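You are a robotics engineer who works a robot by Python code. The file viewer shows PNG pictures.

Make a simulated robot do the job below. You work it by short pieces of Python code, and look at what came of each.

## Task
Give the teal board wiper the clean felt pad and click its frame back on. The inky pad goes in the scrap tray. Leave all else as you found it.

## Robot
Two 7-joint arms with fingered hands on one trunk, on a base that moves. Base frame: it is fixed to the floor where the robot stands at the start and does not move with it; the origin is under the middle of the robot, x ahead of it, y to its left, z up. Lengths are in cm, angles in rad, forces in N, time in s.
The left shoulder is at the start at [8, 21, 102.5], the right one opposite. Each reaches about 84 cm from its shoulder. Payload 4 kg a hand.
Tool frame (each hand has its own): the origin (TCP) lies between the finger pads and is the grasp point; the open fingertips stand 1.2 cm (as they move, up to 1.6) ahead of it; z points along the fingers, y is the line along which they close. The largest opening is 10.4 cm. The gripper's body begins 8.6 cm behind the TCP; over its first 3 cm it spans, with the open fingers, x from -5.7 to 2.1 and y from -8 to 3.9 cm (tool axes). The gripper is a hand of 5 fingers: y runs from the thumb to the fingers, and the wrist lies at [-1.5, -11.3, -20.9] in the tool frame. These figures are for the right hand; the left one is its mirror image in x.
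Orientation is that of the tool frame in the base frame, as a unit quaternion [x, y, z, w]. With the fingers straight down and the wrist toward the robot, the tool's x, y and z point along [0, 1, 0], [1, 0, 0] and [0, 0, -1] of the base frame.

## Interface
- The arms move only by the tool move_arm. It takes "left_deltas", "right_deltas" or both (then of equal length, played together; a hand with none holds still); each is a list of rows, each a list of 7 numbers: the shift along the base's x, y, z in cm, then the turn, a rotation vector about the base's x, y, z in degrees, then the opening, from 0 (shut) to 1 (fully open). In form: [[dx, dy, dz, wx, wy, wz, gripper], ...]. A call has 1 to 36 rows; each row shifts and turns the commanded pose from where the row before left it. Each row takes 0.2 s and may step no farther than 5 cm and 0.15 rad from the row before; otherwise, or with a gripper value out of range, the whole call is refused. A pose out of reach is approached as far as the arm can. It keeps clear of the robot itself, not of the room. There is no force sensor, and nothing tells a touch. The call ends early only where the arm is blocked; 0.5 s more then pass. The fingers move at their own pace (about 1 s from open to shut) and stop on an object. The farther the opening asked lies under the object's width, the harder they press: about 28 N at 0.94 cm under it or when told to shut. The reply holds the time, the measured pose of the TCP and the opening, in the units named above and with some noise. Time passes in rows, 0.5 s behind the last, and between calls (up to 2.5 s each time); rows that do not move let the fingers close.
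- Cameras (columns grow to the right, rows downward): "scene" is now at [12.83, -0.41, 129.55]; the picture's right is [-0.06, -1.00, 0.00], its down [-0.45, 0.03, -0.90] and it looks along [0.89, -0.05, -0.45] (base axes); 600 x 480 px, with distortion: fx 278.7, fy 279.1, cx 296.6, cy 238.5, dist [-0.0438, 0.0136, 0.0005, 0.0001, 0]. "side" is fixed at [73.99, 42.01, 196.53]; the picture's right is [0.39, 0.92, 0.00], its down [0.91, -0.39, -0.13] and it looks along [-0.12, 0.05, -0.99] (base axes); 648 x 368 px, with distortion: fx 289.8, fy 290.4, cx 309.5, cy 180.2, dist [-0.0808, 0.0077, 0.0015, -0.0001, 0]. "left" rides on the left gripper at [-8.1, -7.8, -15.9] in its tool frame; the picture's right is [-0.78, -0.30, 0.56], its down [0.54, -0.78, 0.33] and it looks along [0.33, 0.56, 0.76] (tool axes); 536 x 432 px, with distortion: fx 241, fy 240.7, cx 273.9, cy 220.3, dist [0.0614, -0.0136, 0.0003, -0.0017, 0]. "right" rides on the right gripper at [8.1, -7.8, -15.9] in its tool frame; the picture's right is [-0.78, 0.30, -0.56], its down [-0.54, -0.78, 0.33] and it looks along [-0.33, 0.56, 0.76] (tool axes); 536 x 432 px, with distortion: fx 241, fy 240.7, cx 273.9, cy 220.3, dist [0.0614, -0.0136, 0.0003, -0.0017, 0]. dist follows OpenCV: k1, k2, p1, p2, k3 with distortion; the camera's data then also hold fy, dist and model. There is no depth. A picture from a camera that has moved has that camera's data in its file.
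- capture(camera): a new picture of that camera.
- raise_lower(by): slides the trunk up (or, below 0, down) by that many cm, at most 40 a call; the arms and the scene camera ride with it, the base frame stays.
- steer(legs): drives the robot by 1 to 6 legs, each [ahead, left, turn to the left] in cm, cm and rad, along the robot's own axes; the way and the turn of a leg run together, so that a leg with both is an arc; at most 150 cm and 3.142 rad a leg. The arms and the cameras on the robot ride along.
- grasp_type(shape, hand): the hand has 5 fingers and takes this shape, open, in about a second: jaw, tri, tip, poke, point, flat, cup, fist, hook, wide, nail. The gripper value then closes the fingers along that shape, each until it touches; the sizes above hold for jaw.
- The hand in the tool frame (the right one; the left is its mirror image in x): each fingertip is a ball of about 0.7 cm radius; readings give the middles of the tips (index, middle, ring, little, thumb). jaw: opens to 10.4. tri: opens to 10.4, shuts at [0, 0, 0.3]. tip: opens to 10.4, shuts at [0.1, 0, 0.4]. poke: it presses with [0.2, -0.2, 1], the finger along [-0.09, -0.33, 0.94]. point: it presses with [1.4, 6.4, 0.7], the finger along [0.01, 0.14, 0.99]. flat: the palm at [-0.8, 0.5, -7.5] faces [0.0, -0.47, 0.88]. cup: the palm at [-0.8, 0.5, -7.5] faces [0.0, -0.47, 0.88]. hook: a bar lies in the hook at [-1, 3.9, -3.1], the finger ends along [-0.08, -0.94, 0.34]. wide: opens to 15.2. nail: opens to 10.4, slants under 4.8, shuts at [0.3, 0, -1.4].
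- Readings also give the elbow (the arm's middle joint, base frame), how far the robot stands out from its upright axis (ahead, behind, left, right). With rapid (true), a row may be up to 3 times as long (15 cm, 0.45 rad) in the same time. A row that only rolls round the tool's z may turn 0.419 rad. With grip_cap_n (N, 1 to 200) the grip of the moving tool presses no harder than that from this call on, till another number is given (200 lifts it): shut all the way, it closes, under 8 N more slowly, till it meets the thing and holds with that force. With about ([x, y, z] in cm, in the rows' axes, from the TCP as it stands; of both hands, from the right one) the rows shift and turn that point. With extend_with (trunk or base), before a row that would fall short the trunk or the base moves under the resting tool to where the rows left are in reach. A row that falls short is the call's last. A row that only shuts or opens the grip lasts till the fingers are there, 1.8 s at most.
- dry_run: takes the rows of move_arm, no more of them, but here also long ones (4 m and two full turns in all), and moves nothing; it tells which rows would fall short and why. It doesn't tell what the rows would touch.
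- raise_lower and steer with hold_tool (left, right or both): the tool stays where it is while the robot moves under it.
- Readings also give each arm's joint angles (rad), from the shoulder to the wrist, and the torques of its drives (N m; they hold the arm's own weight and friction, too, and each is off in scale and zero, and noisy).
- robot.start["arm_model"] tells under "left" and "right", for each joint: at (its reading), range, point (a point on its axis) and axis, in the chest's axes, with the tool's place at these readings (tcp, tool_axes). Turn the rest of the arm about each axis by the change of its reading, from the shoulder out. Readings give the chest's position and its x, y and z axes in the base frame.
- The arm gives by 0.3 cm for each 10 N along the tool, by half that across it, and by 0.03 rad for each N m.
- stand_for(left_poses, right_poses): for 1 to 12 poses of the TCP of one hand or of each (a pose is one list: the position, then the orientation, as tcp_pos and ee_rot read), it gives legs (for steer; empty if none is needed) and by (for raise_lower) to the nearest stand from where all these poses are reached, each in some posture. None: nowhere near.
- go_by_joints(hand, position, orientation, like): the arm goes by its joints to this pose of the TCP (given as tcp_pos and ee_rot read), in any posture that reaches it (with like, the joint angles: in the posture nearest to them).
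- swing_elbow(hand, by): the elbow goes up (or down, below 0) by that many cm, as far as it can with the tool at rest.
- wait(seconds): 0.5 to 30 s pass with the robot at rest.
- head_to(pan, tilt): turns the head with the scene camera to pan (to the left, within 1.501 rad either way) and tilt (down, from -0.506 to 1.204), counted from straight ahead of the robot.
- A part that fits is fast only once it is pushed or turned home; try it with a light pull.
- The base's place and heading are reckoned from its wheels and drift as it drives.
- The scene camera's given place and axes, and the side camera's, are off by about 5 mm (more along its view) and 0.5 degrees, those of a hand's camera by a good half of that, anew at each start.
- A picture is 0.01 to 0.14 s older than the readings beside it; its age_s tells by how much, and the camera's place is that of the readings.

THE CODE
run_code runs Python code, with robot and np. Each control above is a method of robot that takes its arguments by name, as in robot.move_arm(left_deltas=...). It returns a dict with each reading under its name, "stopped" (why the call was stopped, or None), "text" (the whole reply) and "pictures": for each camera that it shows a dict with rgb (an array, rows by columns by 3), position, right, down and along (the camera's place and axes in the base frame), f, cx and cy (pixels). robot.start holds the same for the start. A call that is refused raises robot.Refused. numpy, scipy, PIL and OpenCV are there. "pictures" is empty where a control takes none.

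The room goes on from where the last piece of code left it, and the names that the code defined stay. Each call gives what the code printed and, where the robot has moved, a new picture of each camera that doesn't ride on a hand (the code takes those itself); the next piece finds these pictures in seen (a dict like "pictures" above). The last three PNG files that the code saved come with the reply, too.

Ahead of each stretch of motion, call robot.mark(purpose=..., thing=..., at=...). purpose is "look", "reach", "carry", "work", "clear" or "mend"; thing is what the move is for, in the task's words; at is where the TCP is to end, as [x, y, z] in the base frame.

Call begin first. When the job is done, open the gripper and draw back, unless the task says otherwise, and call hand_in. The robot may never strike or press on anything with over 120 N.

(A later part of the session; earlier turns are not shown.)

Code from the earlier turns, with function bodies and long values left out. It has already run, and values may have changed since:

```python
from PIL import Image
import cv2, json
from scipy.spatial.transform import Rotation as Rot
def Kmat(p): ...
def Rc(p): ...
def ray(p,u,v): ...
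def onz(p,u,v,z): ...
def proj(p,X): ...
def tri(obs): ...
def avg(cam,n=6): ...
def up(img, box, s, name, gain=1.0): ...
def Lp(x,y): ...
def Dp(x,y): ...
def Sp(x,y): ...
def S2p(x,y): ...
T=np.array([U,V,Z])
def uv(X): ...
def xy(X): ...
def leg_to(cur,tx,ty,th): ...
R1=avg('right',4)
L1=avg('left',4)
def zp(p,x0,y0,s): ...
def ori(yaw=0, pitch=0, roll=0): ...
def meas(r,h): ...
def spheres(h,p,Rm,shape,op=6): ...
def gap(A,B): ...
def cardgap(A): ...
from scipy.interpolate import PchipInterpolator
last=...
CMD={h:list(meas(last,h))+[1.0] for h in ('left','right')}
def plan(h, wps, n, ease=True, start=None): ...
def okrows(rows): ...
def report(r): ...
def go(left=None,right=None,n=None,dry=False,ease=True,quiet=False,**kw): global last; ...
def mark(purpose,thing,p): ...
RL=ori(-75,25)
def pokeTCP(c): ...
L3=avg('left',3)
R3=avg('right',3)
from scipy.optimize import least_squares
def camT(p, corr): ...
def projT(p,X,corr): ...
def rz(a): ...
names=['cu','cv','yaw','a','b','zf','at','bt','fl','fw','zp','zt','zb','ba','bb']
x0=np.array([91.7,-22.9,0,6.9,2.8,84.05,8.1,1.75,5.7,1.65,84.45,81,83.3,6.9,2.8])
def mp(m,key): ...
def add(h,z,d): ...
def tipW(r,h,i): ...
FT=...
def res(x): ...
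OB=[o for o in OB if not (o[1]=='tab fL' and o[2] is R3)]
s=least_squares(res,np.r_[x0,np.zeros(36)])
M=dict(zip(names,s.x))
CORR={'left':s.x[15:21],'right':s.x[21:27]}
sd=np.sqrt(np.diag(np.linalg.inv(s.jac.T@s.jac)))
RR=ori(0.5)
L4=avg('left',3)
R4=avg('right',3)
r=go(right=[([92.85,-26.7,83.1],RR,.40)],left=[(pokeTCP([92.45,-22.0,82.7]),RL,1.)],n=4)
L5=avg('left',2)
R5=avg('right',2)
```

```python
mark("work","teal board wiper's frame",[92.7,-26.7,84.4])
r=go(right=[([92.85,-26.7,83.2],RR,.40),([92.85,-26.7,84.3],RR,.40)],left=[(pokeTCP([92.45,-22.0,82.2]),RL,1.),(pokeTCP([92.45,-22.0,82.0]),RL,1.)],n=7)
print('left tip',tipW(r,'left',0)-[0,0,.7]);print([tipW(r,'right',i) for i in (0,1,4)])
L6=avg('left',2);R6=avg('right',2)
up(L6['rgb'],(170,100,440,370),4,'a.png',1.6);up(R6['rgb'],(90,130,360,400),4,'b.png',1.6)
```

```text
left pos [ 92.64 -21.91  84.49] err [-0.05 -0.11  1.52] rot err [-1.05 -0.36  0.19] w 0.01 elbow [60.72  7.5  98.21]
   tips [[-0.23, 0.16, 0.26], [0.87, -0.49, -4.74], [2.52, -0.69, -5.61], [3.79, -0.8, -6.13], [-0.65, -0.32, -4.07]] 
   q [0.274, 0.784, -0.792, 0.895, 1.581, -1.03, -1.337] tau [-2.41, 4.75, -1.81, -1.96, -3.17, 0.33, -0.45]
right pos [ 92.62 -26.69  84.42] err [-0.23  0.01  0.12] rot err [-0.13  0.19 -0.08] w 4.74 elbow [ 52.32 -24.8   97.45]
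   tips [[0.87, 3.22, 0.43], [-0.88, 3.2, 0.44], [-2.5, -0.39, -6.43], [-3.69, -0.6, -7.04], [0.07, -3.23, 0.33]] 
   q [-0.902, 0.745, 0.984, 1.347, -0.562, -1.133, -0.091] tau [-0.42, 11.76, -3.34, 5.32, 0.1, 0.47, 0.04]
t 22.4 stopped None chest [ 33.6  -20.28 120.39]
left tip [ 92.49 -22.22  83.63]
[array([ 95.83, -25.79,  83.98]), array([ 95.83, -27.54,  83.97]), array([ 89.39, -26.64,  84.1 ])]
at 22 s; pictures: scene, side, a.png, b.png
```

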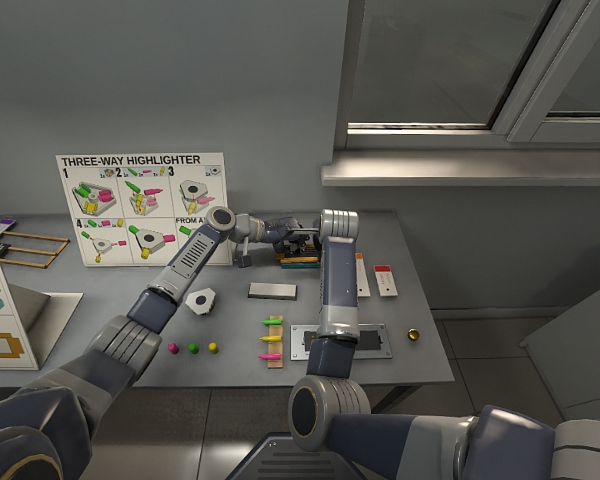

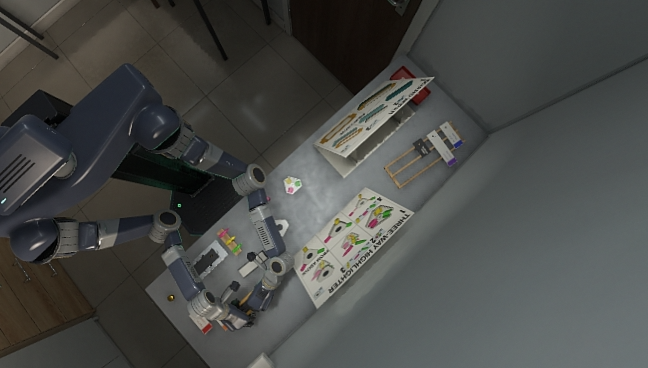

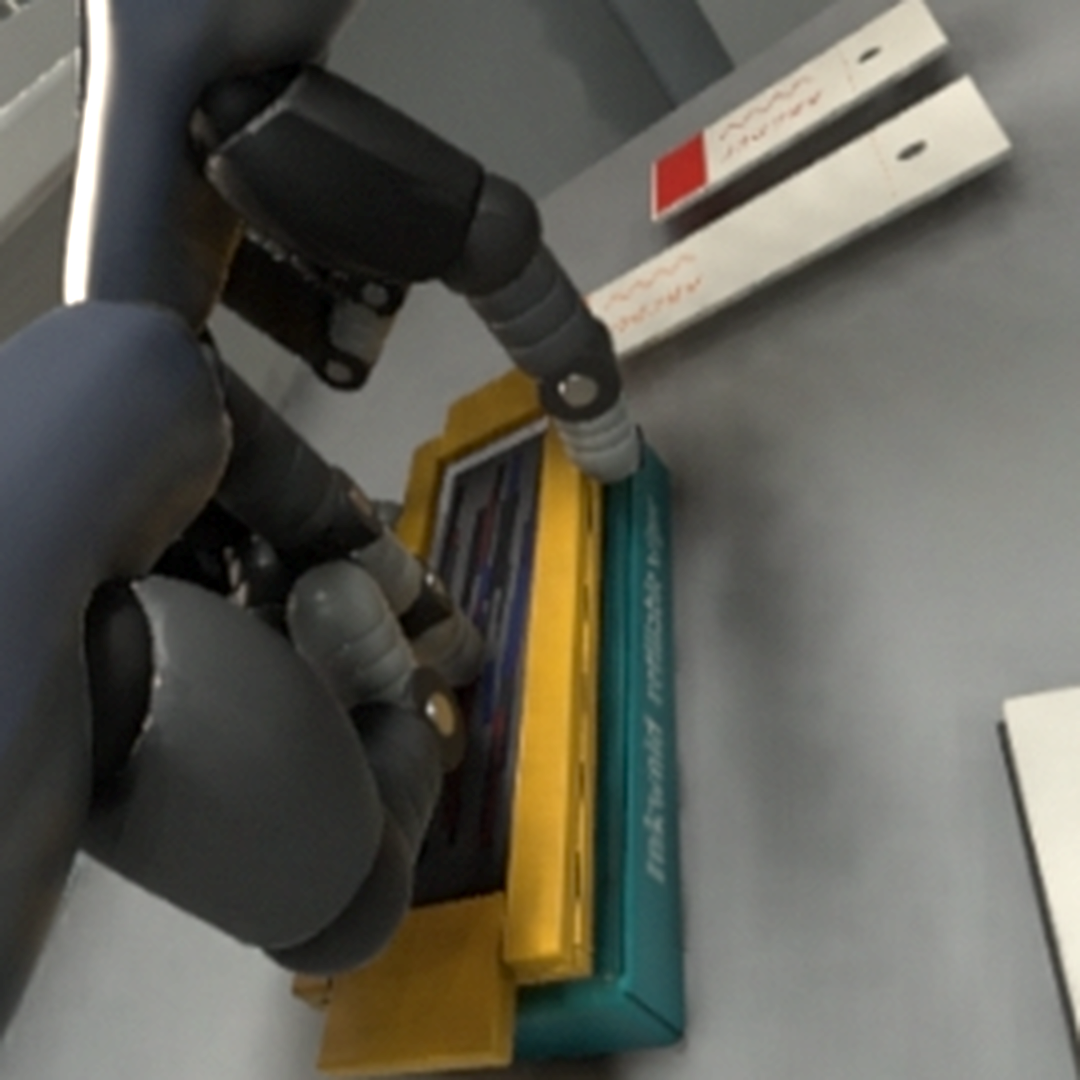

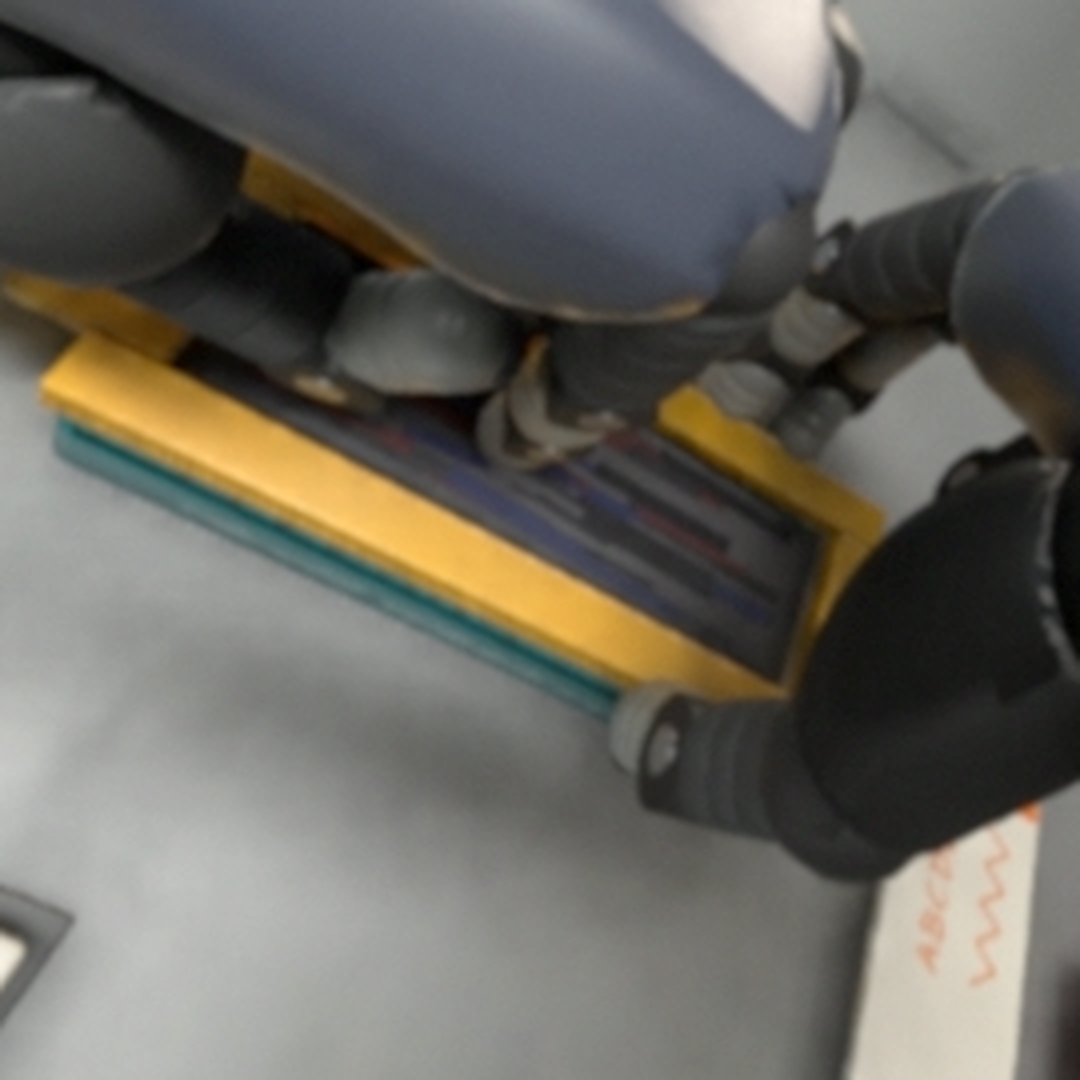

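```python
def plank(h,keys):
    # keys: (row index,pos,R,grip)
    c=CMD[h];ks=[0]+[k[0] for k in keys];n=ks[-1]
    Ps=np.array([c[0]]+[np.array(k[1],float) for k in keys]);Rs=[c[1]]+[k[2] for k in keys];Gs=[c[2]]+[k[3] for k in keys]
    t=np.arange(n+1)
    from scipy.interpolate import CubicHermiteSpline
    def sm(Y):
        Y=np.array(Y,float)
        d=PchipInterpolator(ks,Y).derivative()(ks) if len(ks)>2 else np.array([(Y[1]-Y[0])/n]*2)
        d[0]=0.4*(Y[1]-Y[0])/ks[1];d[-1]=0.4*(Y[-1]-Y[-2])/(ks[-1]-ks[-2])
        return CubicHermiteSpline(ks,Y,d)(t)
    pp=sm(Ps);rv=sm([Rot.from_matrix(q@c[1].T).as_rotvec() for q in Rs]);rr=Rot.from_rotvec(rv).as_matrix()@c[1]
    gg=np.interp(t,ks,Gs);rows=[]
    for i in range(n):
        dp=T.T@(pp[i+1]-pp[i]);w=T.T@Rot.from_matrix(rr[i+1]@rr[i].T).as_rotvec(degrees=True)
        rows.append([float(x) for x in list(dp)+list(w)+[np.clip(gg[i+1],0,1)]])
    return rows,pp,rr
def gok(left=None,right=None,dry=False,quiet=False,shapes=('poke','tri'),**kw):
    global last
    tg={h:w for h,w in (('left',left),('right',right)) if w is not None}
    pl={h:plank(h,w) for h,w in tg.items()}
    for h,q in pl.items():
        if not okrows(q[0]): print('rows too long',h,max(np.linalg.norm(x[:3]) for x in q[0]),max(np.linalg.norm(x[3:6]) for x in q[0]));return None
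    args={h+'_deltas':q[0] for h,q in pl.items()}
    if dry:
        print(robot.dry_run(**args)['text'].split('\n')[0])
        n=len(list(pl.values())[0][1]);out=[]
        for i in range(n):
            st={h:((pl[h][1][i],pl[h][2][i]) if h in pl else CMD[h][:2]) for h in CMD}
            B=spheres('left',*st['left'],shapes[0],13);A=spheres('right',*st['right'],shapes[1],6);out.append((float(gap(A,B)[0]),float(cardgap(B))))
        print(out);return pl
    r=robot.move_arm(**args,**kw)
    for h,w in tg.items(): CMD[h]=[np.array(w[-1][1],float),w[-1][2],w[-1][3]]
    last=r
    if not quiet: report(r)
    elif r['stopped']: print('STOPPED',r['stopped'])
    return r
RLw=ori(-89.5,0)
kl=[(3,pokeTCP([92.45,-21.6,86.5]),RL,1.),(6,[92.3,-19,92],ori(-80,18),1.),(10,[92.3,-18,94],ori(-86,8),1.)]
kr=[(3,[92.85,-26.7,84.7],RR,.4),(6,[92.95,-27.2,86.3],RR,.4),(10,[97,-37,86.3],RR,.4)]
gok(left=kl,right=kr,dry=True)
mark("carry","teal board wiper's frame",[97,-37,86.3])
r=gok(left=kl,right=kr)
L7=avg('left',3);R7=avg('right',3)
up(L7['rgb'],(0,0,536,432),2,'a.png',1.4);up(R7['rgb'],(0,0,536,432),2,'b.png',1.4)
```

```text
every row is in reach
[(2.24, 3.22), (2.08, 3.77), (1.72, 4.61), (1.49, 5.45), (2.07, 6.24), (2.94, 6.92), (2.87, 7.34), (2.79, 7.65), (2.68, 7.85), (3.92, 8.02), (5.21, 8.14)]
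left pos [ 92.19 -18.07  93.96] err [-0.11 -0.07 -0.04] rot err [-0.2   0.11  0.2 ] w 0.01 elbow [ 66.72   9.87 106.31]
   tips [[-0.29, -0.22, 0.17], [0.87, -0.49, -4.74], [2.52, -0.69, -5.61], [3.79, -0.8, -6.13], [-0.65, -0.32, -4.07]] 
   q [0.286, 1.112, -0.902, 0.96, 1.485, -1.377, -1.065] tau [-1.28, 13.79, 4.44, 4.67, 0.99, 0.48, 0.07]
right pos [ 96.93 -37.23  86.32] err [-0.07 -0.23  0.02] rot err [ 0.16 -0.03 -0.24] w 4.16 elbow [ 58.46 -27.6   99.48]
   tips [[0.83, 2.85, 0.4], [-0.85, 2.88, 0.39], [-2.5, -0.73, -5.52], [-3.6, -0.8, -6.16], [0.03, -2.88, 0.33]] 
   q [-0.613, 0.845, 0.993, 1.295, -0.457, -1.178, -0.389] tau [-0.59, 12.1, -3.21, 5.22, 0.32, 0.83, 0.06]
t 24.9 stopped None chest [ 34.08 -20.22 120.44]
at 25 s; pictures: scene, side, a.png, b.png
```

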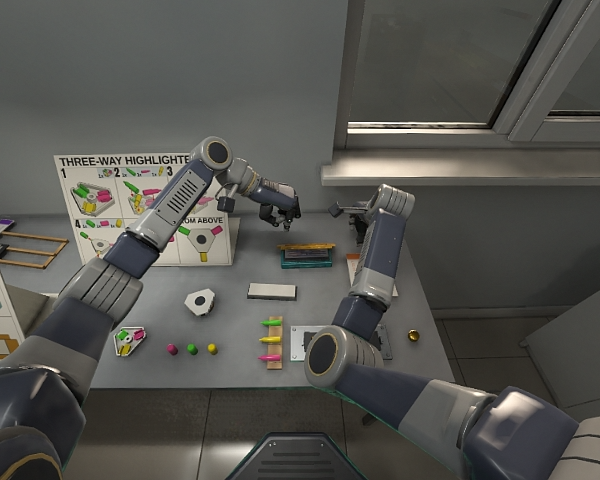

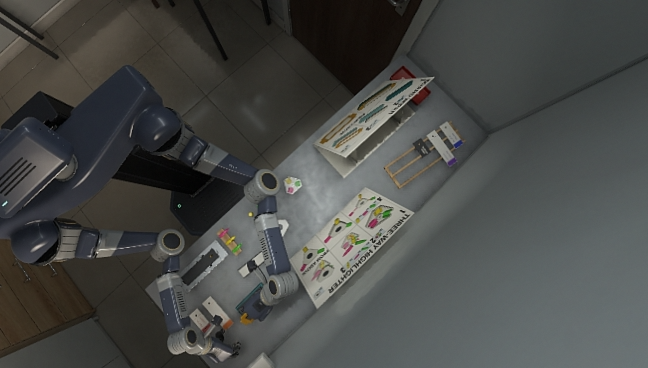

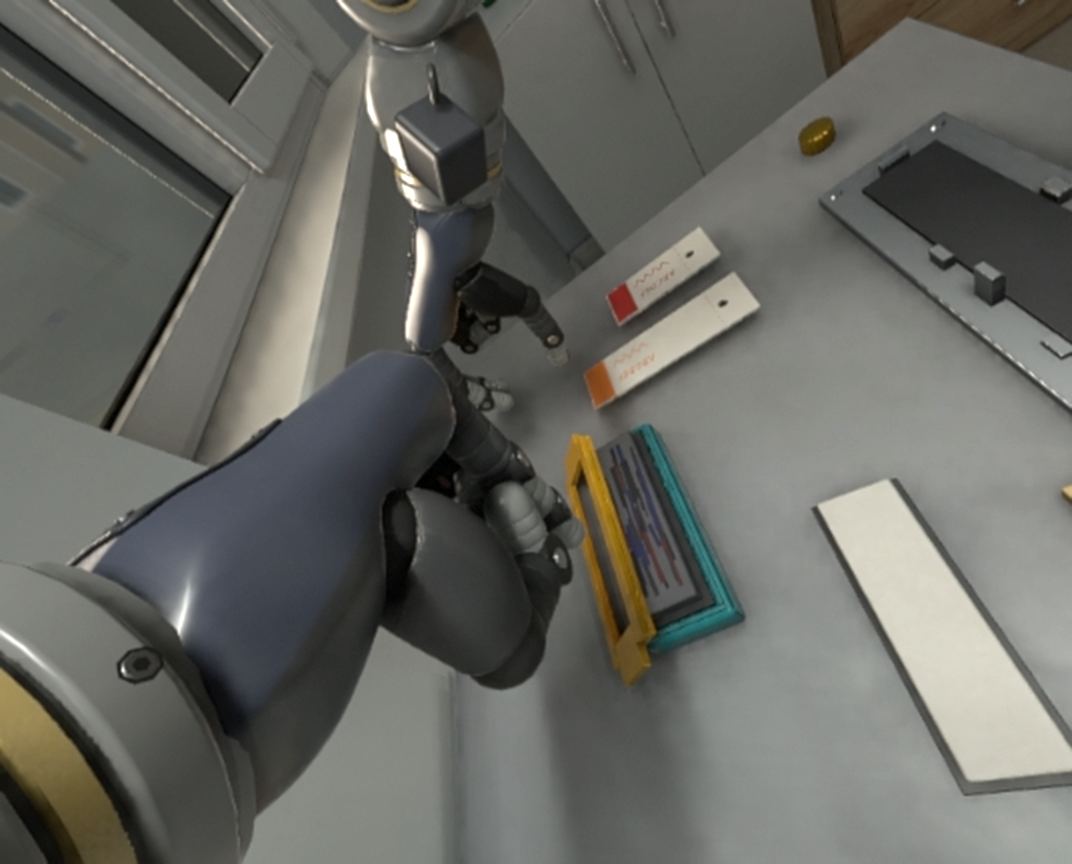

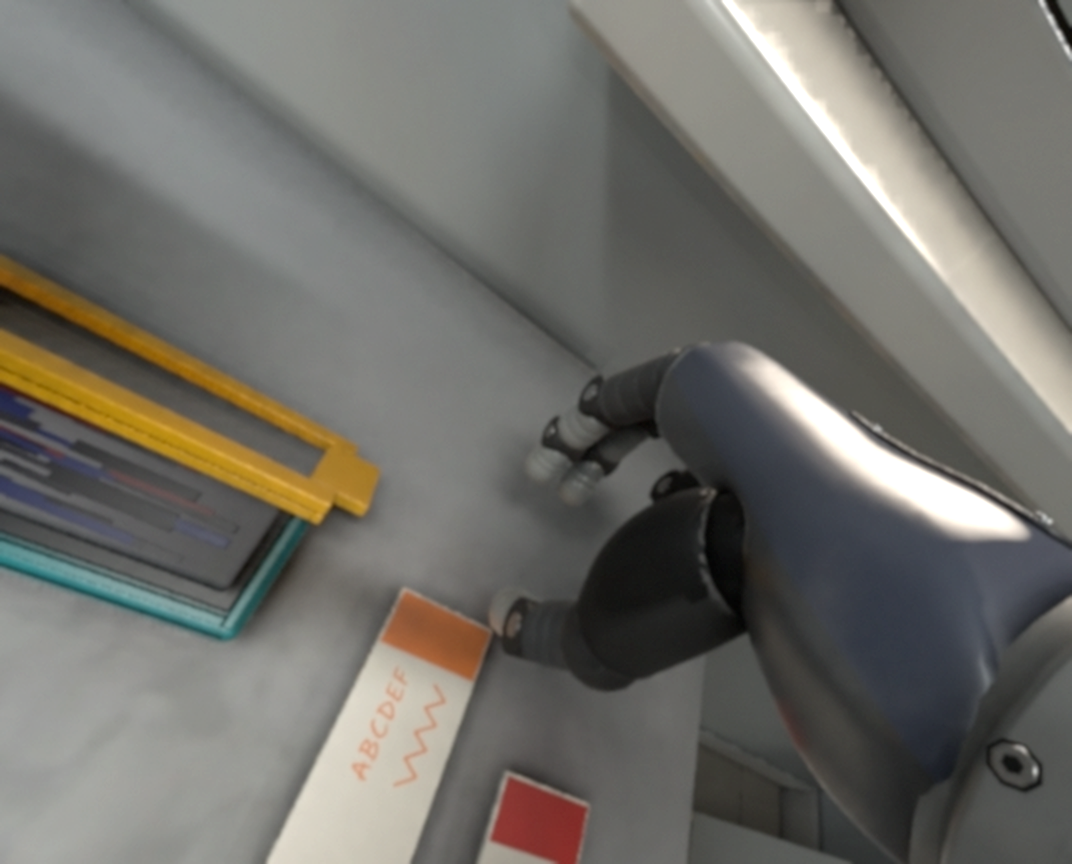

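```python
up(L7['rgb'],(270,200,385,350),7,'a.png',1.8);up(R7['rgb'],(0,115,205,330),5,'b.png',1.4)
S7=avg('scene',3);up(S7['rgb'],(265,230,350,280),12,'c.png',1.4)
```

```text
at 25 s; pictures: a.png, b.png, c.png
```

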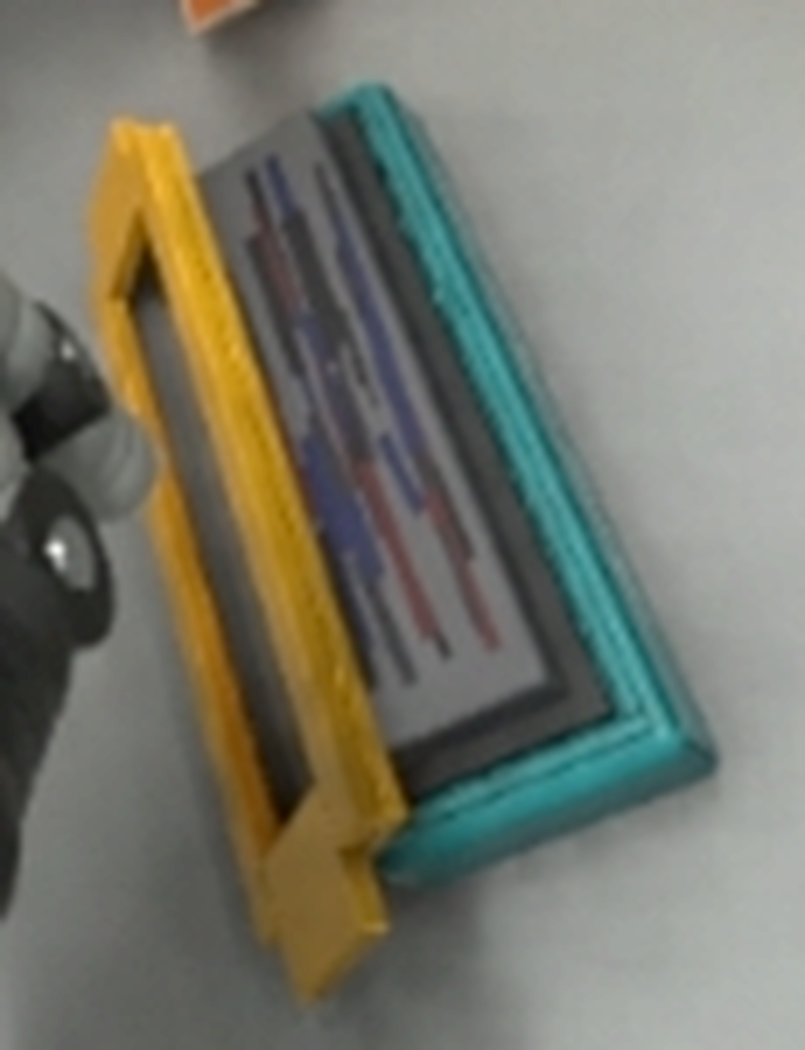

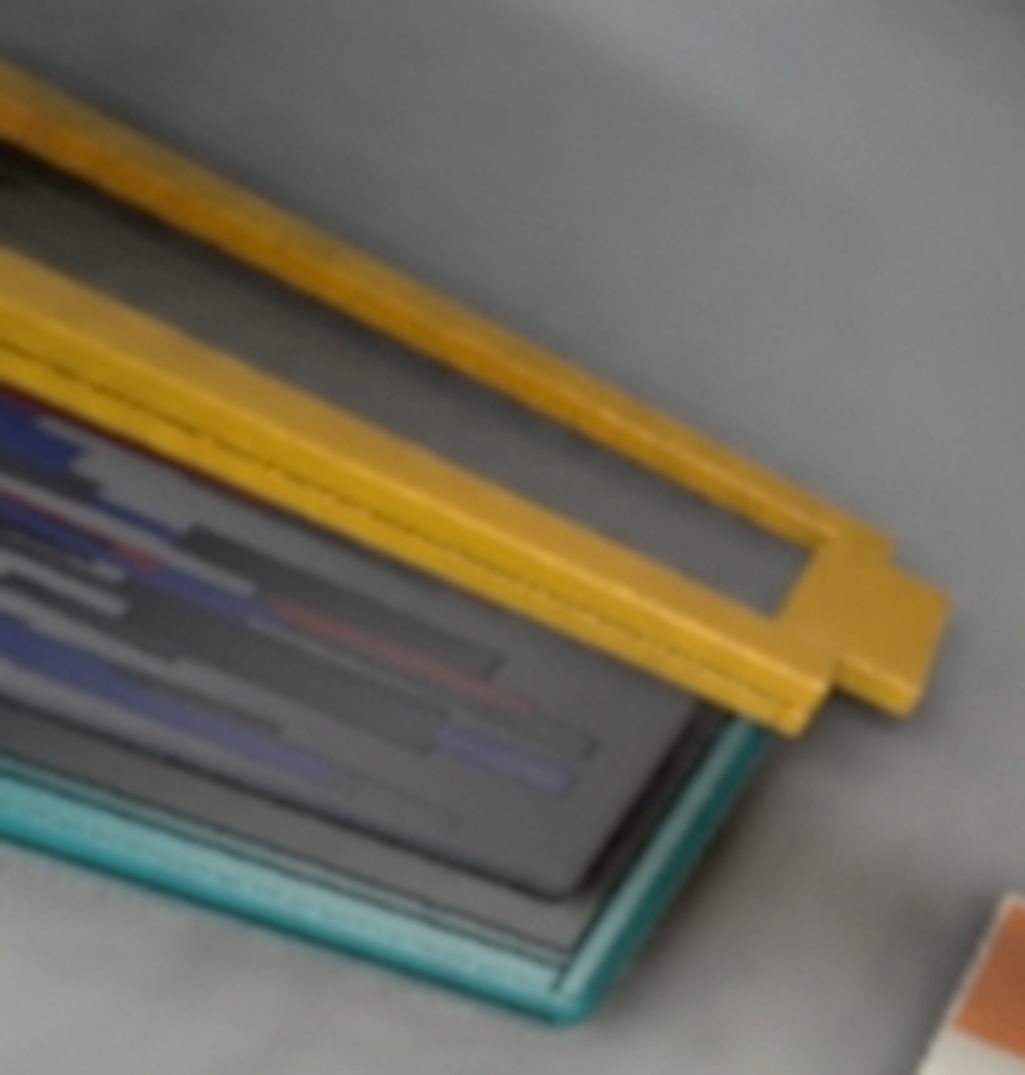

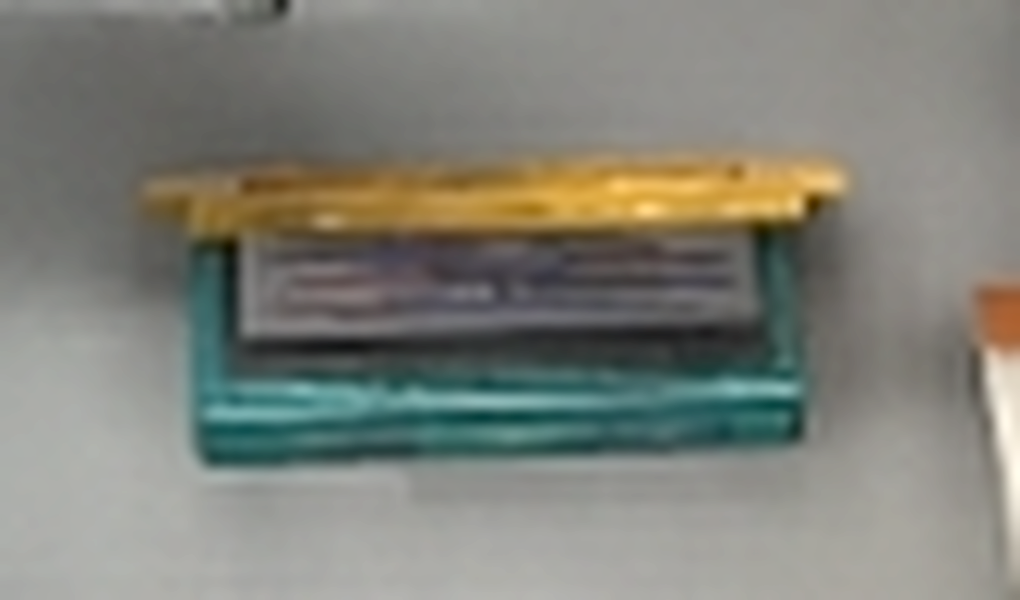

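```python
FD=dict(a=7.02,b=2.78,at=8.24,bt=1.75,h=0.85,wl=5.95,ww=1.75)
def fpt(key,FD=FD):
    k,s=key.split();su=1 if s[0]=='f' else -1;sv=1 if s[1]=='L' else -1
    w,l,z={'tab':('bt','at',0),'fr':('b','a',0),'frb':('b','a',-FD['h']),'win':('ww','wl',0)}[k]
    return np.array([su*FD[w],sv*FD[l],z])
def fitpose(obs,model,x0,prior=None,show=True):
    def f(x):
        Rm=Rot.from_rotvec(np.radians(x[3:])).as_matrix();o=[]
        for h,k,p,u_,v_ in obs: o+=list(projT(p,x[:3]+Rm@model(k),CORR[h])[0]-[u_,v_])
        if prior is not None: o+=list((x-np.array(x0))/np.array(prior))
        return np.array(o)
    s=least_squares(f,np.array(x0,float),loss='soft_l1')
    if show:
        print('pose',s.x,'rms',round(float(np.sqrt(np.mean(s.fun**2))),2))
        for i,o in enumerate(obs):
            if np.linalg.norm(s.fun[2*i:2*i+2])>1.5: print('  ',o[0],o[1],s.fun[2*i:2*i+2])
    return s.x
def mk(h,z,d): return [(h,k)+z(x,y) for k,(x,y) in d.items()]
ob=mk('left',zp(L7,270,200,7),{'fr nR':(142,125),'frb nR':(175,123),'tab nR':(115,122),'tab fR':(86,218),'fr nL':(345,845),'frb nL':(408,815),'tab nL':(365,940),'tab fL':(305,1003),'fr fL':(260,940),'win nR':(141,208),'win fR':(110,300),'win nL':(315,780),'win fL':(262,865)})+mk('right',zp(R7,0,115,5),{'fr nR':(832,680),'frb nR':(798,738),'tab nR':(922,688),'tab fR':(953,598),'fr fR':(897,542),'win nR':(775,620),'win fR':(820,540)})
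xf=fitpose(ob,fpt,[96,-23,83,0,40,0]);Rf=Rot.from_rotvec(np.radians(xf[3:])).as_matrix()
for k in ('fr nL','frb nL','fr fL','frb fL','fr nR','frb nR','fr fR','frb fR'): print(k,xf[:3]+Rf@fpt(k))
def triT(obs):
    def f(X): return np.concatenate([projT(p,X,CORR[h])[0]-[u_,v_] for h,p,u_,v_ in obs])
    s=least_squares(f,[90,-23,82.]);return s.x,round(float(np.abs(s.fun).max()),1)
def onzT(h,p,u_,v_,z):
    s=least_squares(lambda X:projT(p,[X[0],X[1],z],CORR[h])[0]-[u_,v_],uv(onz(p,u_,v_,z))[:2]);return np.r_[s.x,z]
a=zp(L7,270,200,7);b=zp(R7,0,115,5)
print('felt nR',triT([('left',)+a(305,108),('right',)+b(570,897)]))
print('back nR',triT([('left',)+a(355,112),('right',)+b(570,952)]))
print('felt nL',onzT('left',*a(556,683),83.57),'felt nR',onzT('left',*a(305,108),83.57))
print('back nL',[onzT('left',*a(615,718),z) for z in (82.2,82.5)],'rim nL',[onzT('left',*a(660,728),z) for z in (82.5,82.7)])
print('body nL bottom',onzT('left',*a(718,768),80.34))
```

```text
pose [ 96.51 -23.25  82.49  -1.22  45.21   1.83] rms 0.85
   left fr nR [-1.39  0.86]
   left fr nL [ 1.17 -2.8 ]
fr nL [ 94.3  -16.29  84.41]
frb nL [ 93.7  -16.32  83.82]
fr fL [ 98.21 -16.18  80.47]
frb fL [ 97.61 -16.2   79.87]
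fr nR [ 94.81 -30.32  84.52]
frb nR [ 94.21 -30.35  83.92]
fr fR [ 98.73 -30.21  80.57]
frb fR [ 98.13 -30.23  79.97]
felt nR (array([ 91.48, -29.27,  83.67]), 0.1)
back nR (array([ 91.06, -29.65,  82.27]), 0.5)
felt nL [ 90.88 -17.4   83.57] felt nR [ 91.52 -29.35  83.57]
back nL [array([ 90.61, -17.08,  82.2 ]), array([ 90.53, -16.98,  82.5 ])] rim nL [array([ 89.96, -16.63,  82.5 ]), array([ 89.91, -16.57,  82.7 ])]
body nL bottom [ 89.89 -16.44  80.34]
at 25 s; pictures: none, as the robot has not moved
```

```python
from scipy.ndimage import map_coordinates, gaussian_filter1d
import itertools
def frame_boxes(d):
    a,b,at,bt,h,t,wl=[d[k] for k in ('a','b','at','bt','h','t','wl')];s=.17;B=[]
    for g in (1,-1):
        B+=[(g*bt,g*b,-a,a,-t,0),(-bt,bt,g*wl,g*at,-t,0),(g*(b-s),g*b,-a,a,-h,-t),(-b,b,g*(a-s),g*a,-h,-t)]
    return B
def boxpts(B,spec):
    B=np.array(B);i=spec[:,0].astype(int);f=spec[:,1:4]
    return B[i][:,[0,2,4]]*(1-f)+B[i][:,[1,3,5]]*f
def edgespec(B,step=.3):
    S_=[]
    for i,b in enumerate(B):
        for ax in range(3):
            Ln=abs(b[2*ax+1]-b[2*ax]);n=int(Ln/step)
            if n<1: continue
            for c in itertools.product((0,1),repeat=2):
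                for f in (np.arange(n)+.5)/n:
                    q=list(c);q.insert(ax,f);S_.append([i]+q+[ax])
    return np.array(S_)
def pose(x): return np.array(x[:3]),Rot.from_rotvec(np.radians(x[3:6])).as_matrix()
def render(p,corr,B,x,ss=4):
    m=np.zeros((p['rgb'].shape[0]*ss,p['rgb'].shape[1]*ss),np.uint8);c,Rm=pose(x)
    for b in B:
        ys=np.linspace(b[2],b[3],max(2,int(abs(b[3]-b[2])/2)+2))
        for y0,y1 in zip(ys[:-1],ys[1:]):
            X=np.array(list(itertools.product(b[:2],(y0,y1),b[4:])))@Rm.T+c
            q=np.clip((projT(p,X,corr)+.5)*ss-.5,-9000,9000)
            cv2.fillConvexPoly(m,cv2.convexHull(np.round(q*16).astype(np.int32)),1,cv2.LINE_8,4)
    return m
def chan(p,kind):
    I=p['rgb'].astype(float)
    if kind=='yellow': return (I[...,0]+I[...,1])/2-I[...,2]
    if kind=='teal': return (I[...,1]+I[...,2])/2-I[...,0]
    if kind=='white': return I.mean(2)
    if kind=='dark': return -I.mean(2)
def match(p,corr,B,x,kind,rng=3.,occ=(),thr=15):
    sp=edgespec(B);c,Rm=pose(x);X=boxpts(B,sp)@Rm.T+c;Dv=Rm.T[sp[:,4].astype(int)]
    q=projT(p,X,corr);t=projT(p,X+.05*Dv,corr)-q;t/=np.linalg.norm(t,axis=1)[:,None]+1e-9;n=np.c_[-t[:,1],t[:,0]]
    m=render(p,corr,B,x);H,Wd=p['rgb'].shape[:2]
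    g=lambda m,z:map_coordinates(m,((z[:,::-1]+.5)*4-.5).T,order=0)
    i1,i2=g(m,q+.45*n),g(m,q-.45*n);n=n*np.where(i1>i2,-1,1)[:,None]
    ok=(i1!=i2)&(q[:,0]>5)&(q[:,1]>5)&(q[:,0]<Wd-6)&(q[:,1]<H-6)&(g(m,q+2.5*n)==0)&(g(m,q-2*n)==1)
    for Bo,xo in occ:
        mo=render(p,corr,Bo,xo);ok&=(g(mo,q+2*n)==0)&(g(mo,q)==0)
    Y=chan(p,kind);ss=np.arange(-rng-2,rng+2.01,.25);out=[]
    for i in np.where(ok)[0]:
        pr=np.mean([map_coordinates(Y,((q[i]+k*t[i])[None]+ss[:,None]*n[i])[:,::-1].T,order=1,mode='nearest') for k in (-1,0,1)],0)
        d=-gaussian_filter1d(pr,2,order=1);w=np.abs(ss)<=rng;j=np.argmax(np.where(w,d,-1e9))
        if abs(ss[j])>=rng-.01 or pr[j-8]-pr[j+8]<thr: continue
        if kind in('yellow','teal') and pr[j+8]>.45*pr[j-8]: continue
        sl=slice(j-5,j+6);ww=np.clip(d[sl]-.4*d[j],0,None);o=(ss[sl]*ww).sum()/ww.sum()
        out.append(np.r_[sp[i,:4],q[i]+o*n[i],n[i]])
    return np.array(out).reshape(-1,8)
def eres(p,corr,B,x,mt):
    if len(mt)==0: return np.zeros(0)
    c,Rm=pose(x);q=projT(p,boxpts(B,mt[:,:4])@Rm.T+c,corr);return ((q-mt[:,4:6])*mt[:,6:8]).sum(1)
def overlay(p,corr,items,box,s,name,gain=1.5,pts=None,tips=None):
    x0,y0,x1,y1=box;c=cv2.resize(p['rgb'][y0:y1,x0:x1],None,fx=s,fy=s,interpolation=cv2.INTER_CUBIC)
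    c=np.ascontiguousarray((255*np.clip(c/255.*gain,0,1)**.85).astype(np.uint8))
    f=lambda q:np.round(((np.array(q)-[x0,y0]+.5)*s-.5)).astype(int)
    for B,x,col in items:
        cs,_=cv2.findContours(render(p,corr,B,x),cv2.RETR_LIST,cv2.CHAIN_APPROX_NONE)
        for k in cs: cv2.polylines(c,[f((k[:,0]+.5)/4-.5).astype(np.int32)],True,col,1)
    if pts is not None:
        for q in pts: cv2.circle(c,tuple(int(v) for v in f(q)),2,(255,0,255),-1)
    if tips is not None:
        for X in tips:
            d=np.linalg.norm(X-camT(p,corr)[0]);cv2.circle(c,tuple(int(v) for v in f(projT(p,X,corr)[0])),int(.7/d*p['f']*s),(0,255,0),1)
    Image.fromarray(c).save(name)
FD=dict(a=7.02,b=2.78,at=8.24,bt=1.75,h=0.85,t=.38,wl=5.95)
feltB=[(-1.75,1.75,-5.95,5.95,-1.3,.55)]
# joint fit: frame sizes, two poses (seated, leaning), camera mounts
VW=[('right',R1,0),('left',L1,0),('left',L3,0),('right',R3,0),('left',L4,0),('right',R4,0),('left',L7,1),('right',R7,1)]
dk=list(FD);xx=np.r_[[FD[k] for k in dk],[92.52,-23.25,83.05,0,0,.55],xf,CORR['left'],CORR['right'],np.zeros(6*len(VW))]
def unpack(x):
    d=dict(zip(dk,x[:7]));return d,[x[7:13],x[13:19]],{'left':x[19:25],'right':x[25:31]},x[31:].reshape(-1,6)
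for it,rng in enumerate((4,2.5,2)):
    d,ps,C,dv=unpack(xx);B=frame_boxes(d)
    MT=[match(p,C[h]+dv[i],B,ps[k],'yellow',rng,occ=[(feltB,ps[0])] if k==0 else []) for i,(h,p,k) in enumerate(VW)]
    def f(x):
        d,ps,C,dv=unpack(x);B=frame_boxes(d)
        o=[eres(p,C[h]+dv[i],B,ps[k],MT[i])/1. for i,(h,p,k) in enumerate(VW)]
        o=[np.sign(e)*np.sqrt(np.log1p((e/.5)**2))*.5 for e in o]
        idx={id(R3):3,id(L3):2}
        o+=[(projT(p,X,C[h]+dv[idx[id(p)]])[0]-[u_,v_])/1.2 for h,X,p,u_,v_ in FT]
        o+=[x[19:31]/np.array([.2,.2,.45,.3,.3,.3]*2),(dv/np.array([.05,.05,.05,.1,.1,.1])).ravel(),ps[0][3:5]/.15,[(ps[0][2]-83.02)/.1]]
        return np.concatenate(o)
    s=least_squares(f,xx);xx=s.x
d,ps,C,dv=unpack(xx);B=frame_boxes(d)
print({k:round(float(v),3) for k,v in d.items()},ps,C,dv,sep='\n');print([(len(MT[i]),round(float(np.median(np.abs(eres(p,C[h]+dv[i],B,ps[k],MT[i])))),2)) for i,(h,p,k) in enumerate(VW)])
overlay(L7,C['left']+dv[6],[(B,ps[1],(255,0,0))],(270,200,385,350),6,'a.png',pts=MT[6][:,4:6])
overlay(R7,C['right']+dv[7],[(B,ps[1],(255,0,0))],(0,115,205,280),5,'b.png',pts=MT[7][:,4:6])
```

```text
{'a': 6.998, 'b': 2.78, 'at': 8.167, 'bt': 1.728, 'h': 0.796, 't': 0.404, 'wl': 5.986}
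[array([ 92.54, -23.25,  83.09,  -0.01,  -0.  ,   0.67]), array([ 96.45, -23.28,  82.6 ,  -0.52,  43.56,   2.25])]
{'left': array([-0.23, -0.12,  0.16,  0.01,  0.07, -0.23]), 'right': array([-0.09,  0.05,  0.81, -0.11, -0.17, -0.09])}
[[ 0.04 -0.02 -0.   -0.05 -0.09 -0.02]
 [ 0.01  0.   -0.01  0.   -0.04 -0.01]
 [-0.03 -0.01 -0.   -0.    0.03 -0.  ]
 [-0.03 -0.02 -0.01 -0.03  0.06 -0.01]
 [ 0.02 -0.    0.01 -0.01 -0.04  0.01]
 [ 0.    0.03  0.03  0.04 -0.01  0.01]
 [-0.02 -0.   -0.    0.01  0.05 -0.01]
 [-0.01  0.01  0.    0.04  0.02  0.01]]
[(146, 0.05), (36, 0.03), (141, 0.09), (115, 0.05), (92, 0.07), (85, 0.12), (239, 0.2), (208, 0.04)]
at 25 s; pictures: a.png, b.png
```

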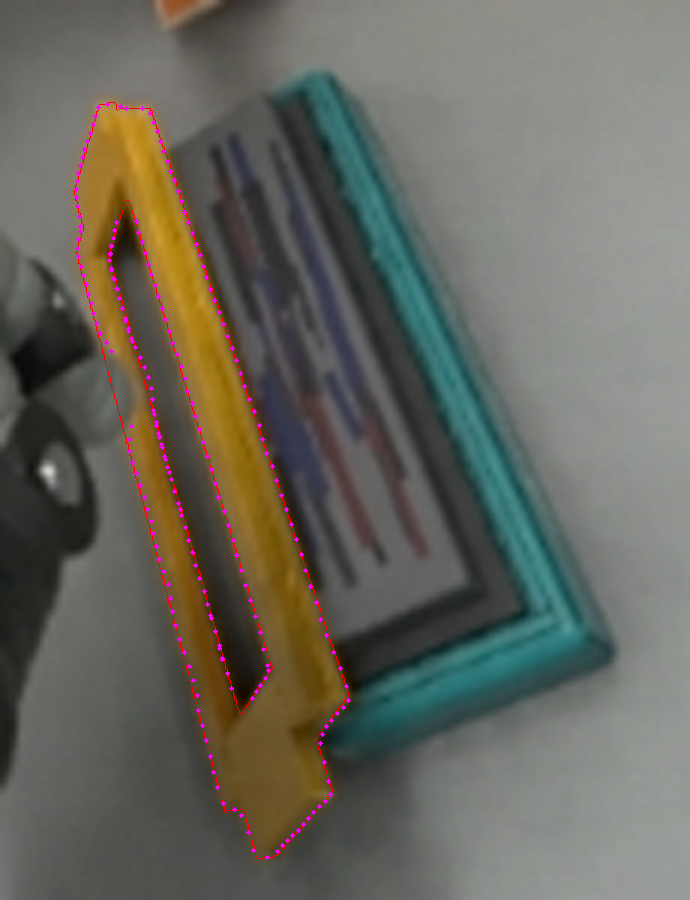

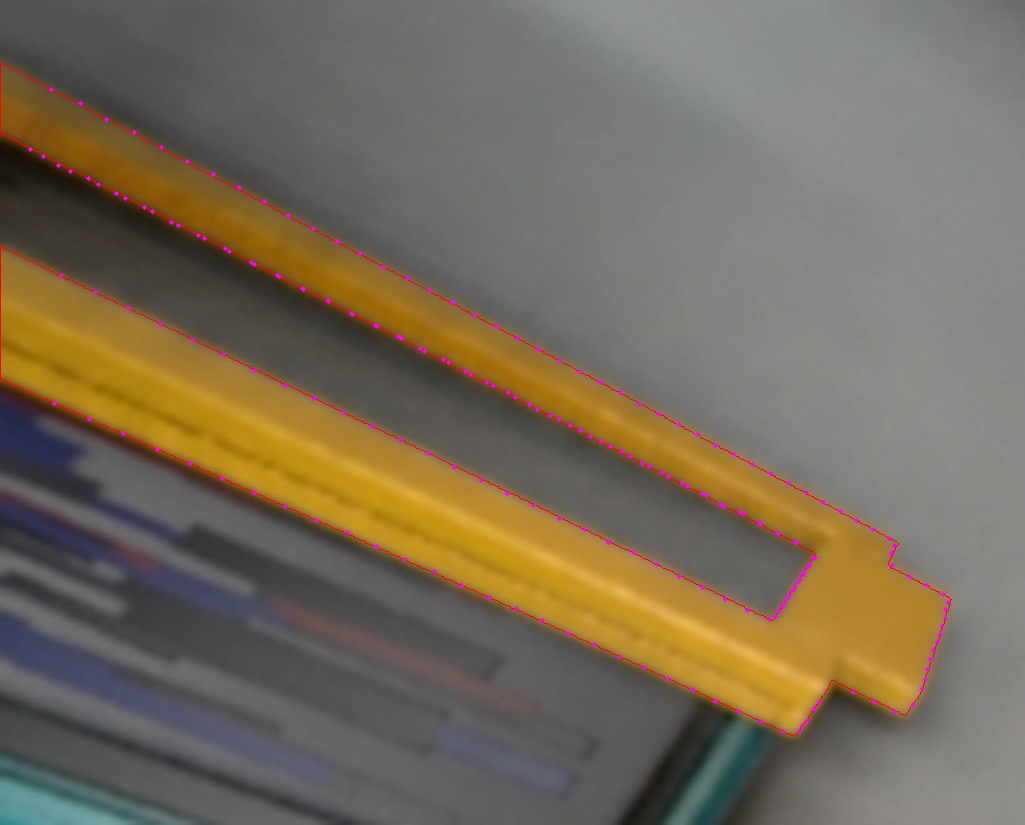

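```python
FD=d;FB=frame_boxes(FD);CORR=C;XF=ps[1].copy();XSEAT=ps[0].copy()
cF,RF=pose(XF);yawF=np.degrees(np.arctan2(-RF[0,1],RF[1,1]));print('yaw',yawF,'long axis',RF[:,1])
pc=cF+RF@np.array([-2.255,0,-.23]);RP=ori(yawF,-35)
PIN=pc-RP@np.array([0,0,.38]);print(pc,PIN)
def fakecam(h,p,Rm):
    ref=L7 if h=='left' else R7;p0,R0_=meas(r7,h);q=dict(ref)
    pos=T@ref['position'];Rr=Rc(ref)@T.T;dR=Rm@R0_.T
    q['position']=T.T@(p+dR@(pos-p0));Rn=(Rr@dR.T)@T;q['right'],q['down'],q['along']=Rn;return q
r7=last
A=spheres('right',PIN,RP,'tri',2)
print('sill gap',min(np.linalg.norm([max(0,105-c[0]),max(0,c[1]+26),max(0,96-c[2],c[2]-100.5)])-q for c,q in zip(*A)))
for P_,y_,p_ in [((90,-7,88),-80,15),((88,-10,88),-70,20),((90,-11,88),-75,20),((88,-11,88),-60,20),((90,-11,90),-75,10)]:
    q=fakecam('left',np.array(P_,float),ori(y_,p_));Bs=spheres('left',np.array(P_,float),ori(y_,p_),'poke')
    print(P_,y_,p_,projT(q,pc,CORR['left']),np.linalg.norm(T@q['position']-pc),gap(A,Bs),cardgap(Bs))
pre=PIN-RP[:,2]*2.2
kr=[(5,[96.5,-30,89.5],ori(1,-15),.25),(10,pre,RP,.17)]
kl=[(6,[89,-11,91],ori(-72,16),1.),(10,[88,-10,88],ori(-70,20),1.)]
gok(left=kl,right=kr,dry=True);_=gok(right=kr+[(12,PIN,RP,.17)],dry=True)
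```

```text
yaw 2.223655577789907 long axis [-0.04  1.    0.01]
[ 94.66 -23.36  83.98] [ 94.88 -23.35  84.3 ]
sill gap 2.8221433127727558
(90, -7, 88) -80 15 [[267.74 188.  ]] 34.99062283061975 (np.float64(6.41), (3, 13)) 3.83
(88, -10, 88) -70 20 [[276.23 203.44]] 33.648850052336485 (np.float64(6.33), (3, 13)) 6.48
(90, -11, 88) -75 20 [[279.78 208.94]] 32.15674772985055 (np.float64(4.6), (3, 13)) 4.87
(88, -11, 88) -60 20 [[289.1  197.92]] 32.433734046070725 (np.float64(6.27), (3, 13)) 6.89
(90, -11, 90) -75 10 [[277.36 203.64]] 32.66074027760685 (np.float64(2.28), (3, 13)) 6.45
every row is in reach
[(5.21, 8.14), (5.14, 8.51), (5.4, 8.32), (6.12, 8.29), (7.14, 8.03), (8.11, 7.72), (8.42, 7.61), (8.19, 7.44), (8.02, 7.07), (8.05, 6.71), (8.17, 6.48)]
every row is in reach
[(5.21, 8.14), (4.38, 8.14), (3.29, 8.14), (2.35, 8.14), (1.81, 8.14), (1.54, 8.14), (0.59, 8.14), (-0.57, 8.14), (-1.52, 8.14), (-2.02, 8.14), (-2.21, 8.14), (-2.84, 8.14), (-3.15, 8.14)]
at 25 s; pictures: scene, side
```

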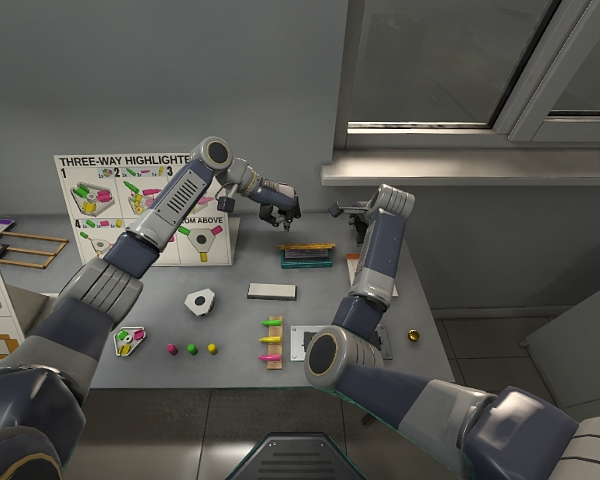

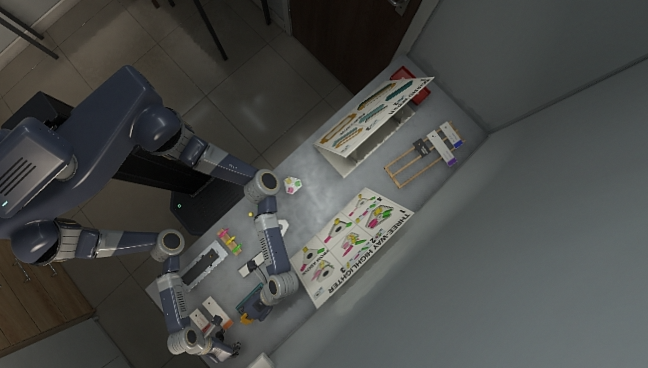

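```python
st_=triT([('right',R3,815/2,163/2),('right',R1,620/2,148/2)]);sb_=triT([('right',R3,752/2,216/2),('right',R1,588/2,181/2)]);print(st_,sb_)
pl=plank('right',kr)
g=[min(np.linalg.norm([max(0,sb_[0][0]-c[0]),max(0,c[1]-sb_[0][1]),max(0,sb_[0][2]-c[2],c[2]-st_[0][2])])-q for c,q in zip(*spheres('right',p_,R_,'tri',3))) for p_,R_ in zip(pl[1],pl[2])]
print(np.array(g))
if min(g)>1.2:
    mark("mend","teal board wiper's frame",PIN)
    r=gok(left=kl,right=kr)
    L8=avg('left',3);R8=avg('right',3);r8=r
    tp=[tipW(r,'right',i) for i in (0,1,4)]
    overlay(L8,CORR['left'],[(FB,XF,(255,0,0))],(220,120,360,280),6,'a.png',tips=tp)
    overlay(R8,CORR['right'],[(FB,XF,(255,0,0))],(110,160,370,370),4,'b.png',tips=tp)
```

```text
(array([107.31, -27.95,  98.14]), 0.0) (array([106.38, -27.66,  95.6 ]), 0.8)
[5.3  5.05 4.71 4.37 4.02 3.67 3.27 2.89 2.94 2.87 2.86]
left pos [ 88.04 -10.1   88.01] err [ 0.04 -0.1   0.01] rot err [0.01 0.07 0.03] w 0.01 elbow [54.63 14.1  96.85]
   tips [[-0.29, -0.22, 0.17], [0.87, -0.49, -4.74], [2.52, -0.69, -5.61], [3.79, -0.8, -6.13], [-0.65, -0.32, -4.07]] 
   q [0.717, 0.705, -0.937, 1.326, 1.417, -1.232, -1.091] tau [-1.4, 10.87, 4.22, 5.24, 1.18, 0.34, 0.06]
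right pos [ 95.85 -23.43  86.08] err [-0.29 -0.12 -0.02] rot err [ 0.22 -0.07 -0.17] w 1.75 elbow [ 69.13 -31.17 113.18]
   tips [[0.81, 1.0, 0.23], [-0.97, 1.21, 0.19], [-2.44, -0.66, -5.89], [-3.59, -0.79, -6.52], [0.07, -0.3, -0.07]] 
   q [-0.304, 1.377, 0.822, 0.058, -0.82, -1.375, 0.222] tau [-0.79, 16.84, 0.33, 3.96, 0.07, 0.15, 0.03]
t 27.3 stopped None chest [ 33.96 -20.21 120.42]
at 27 s; pictures: scene, side, a.png, b.png
```

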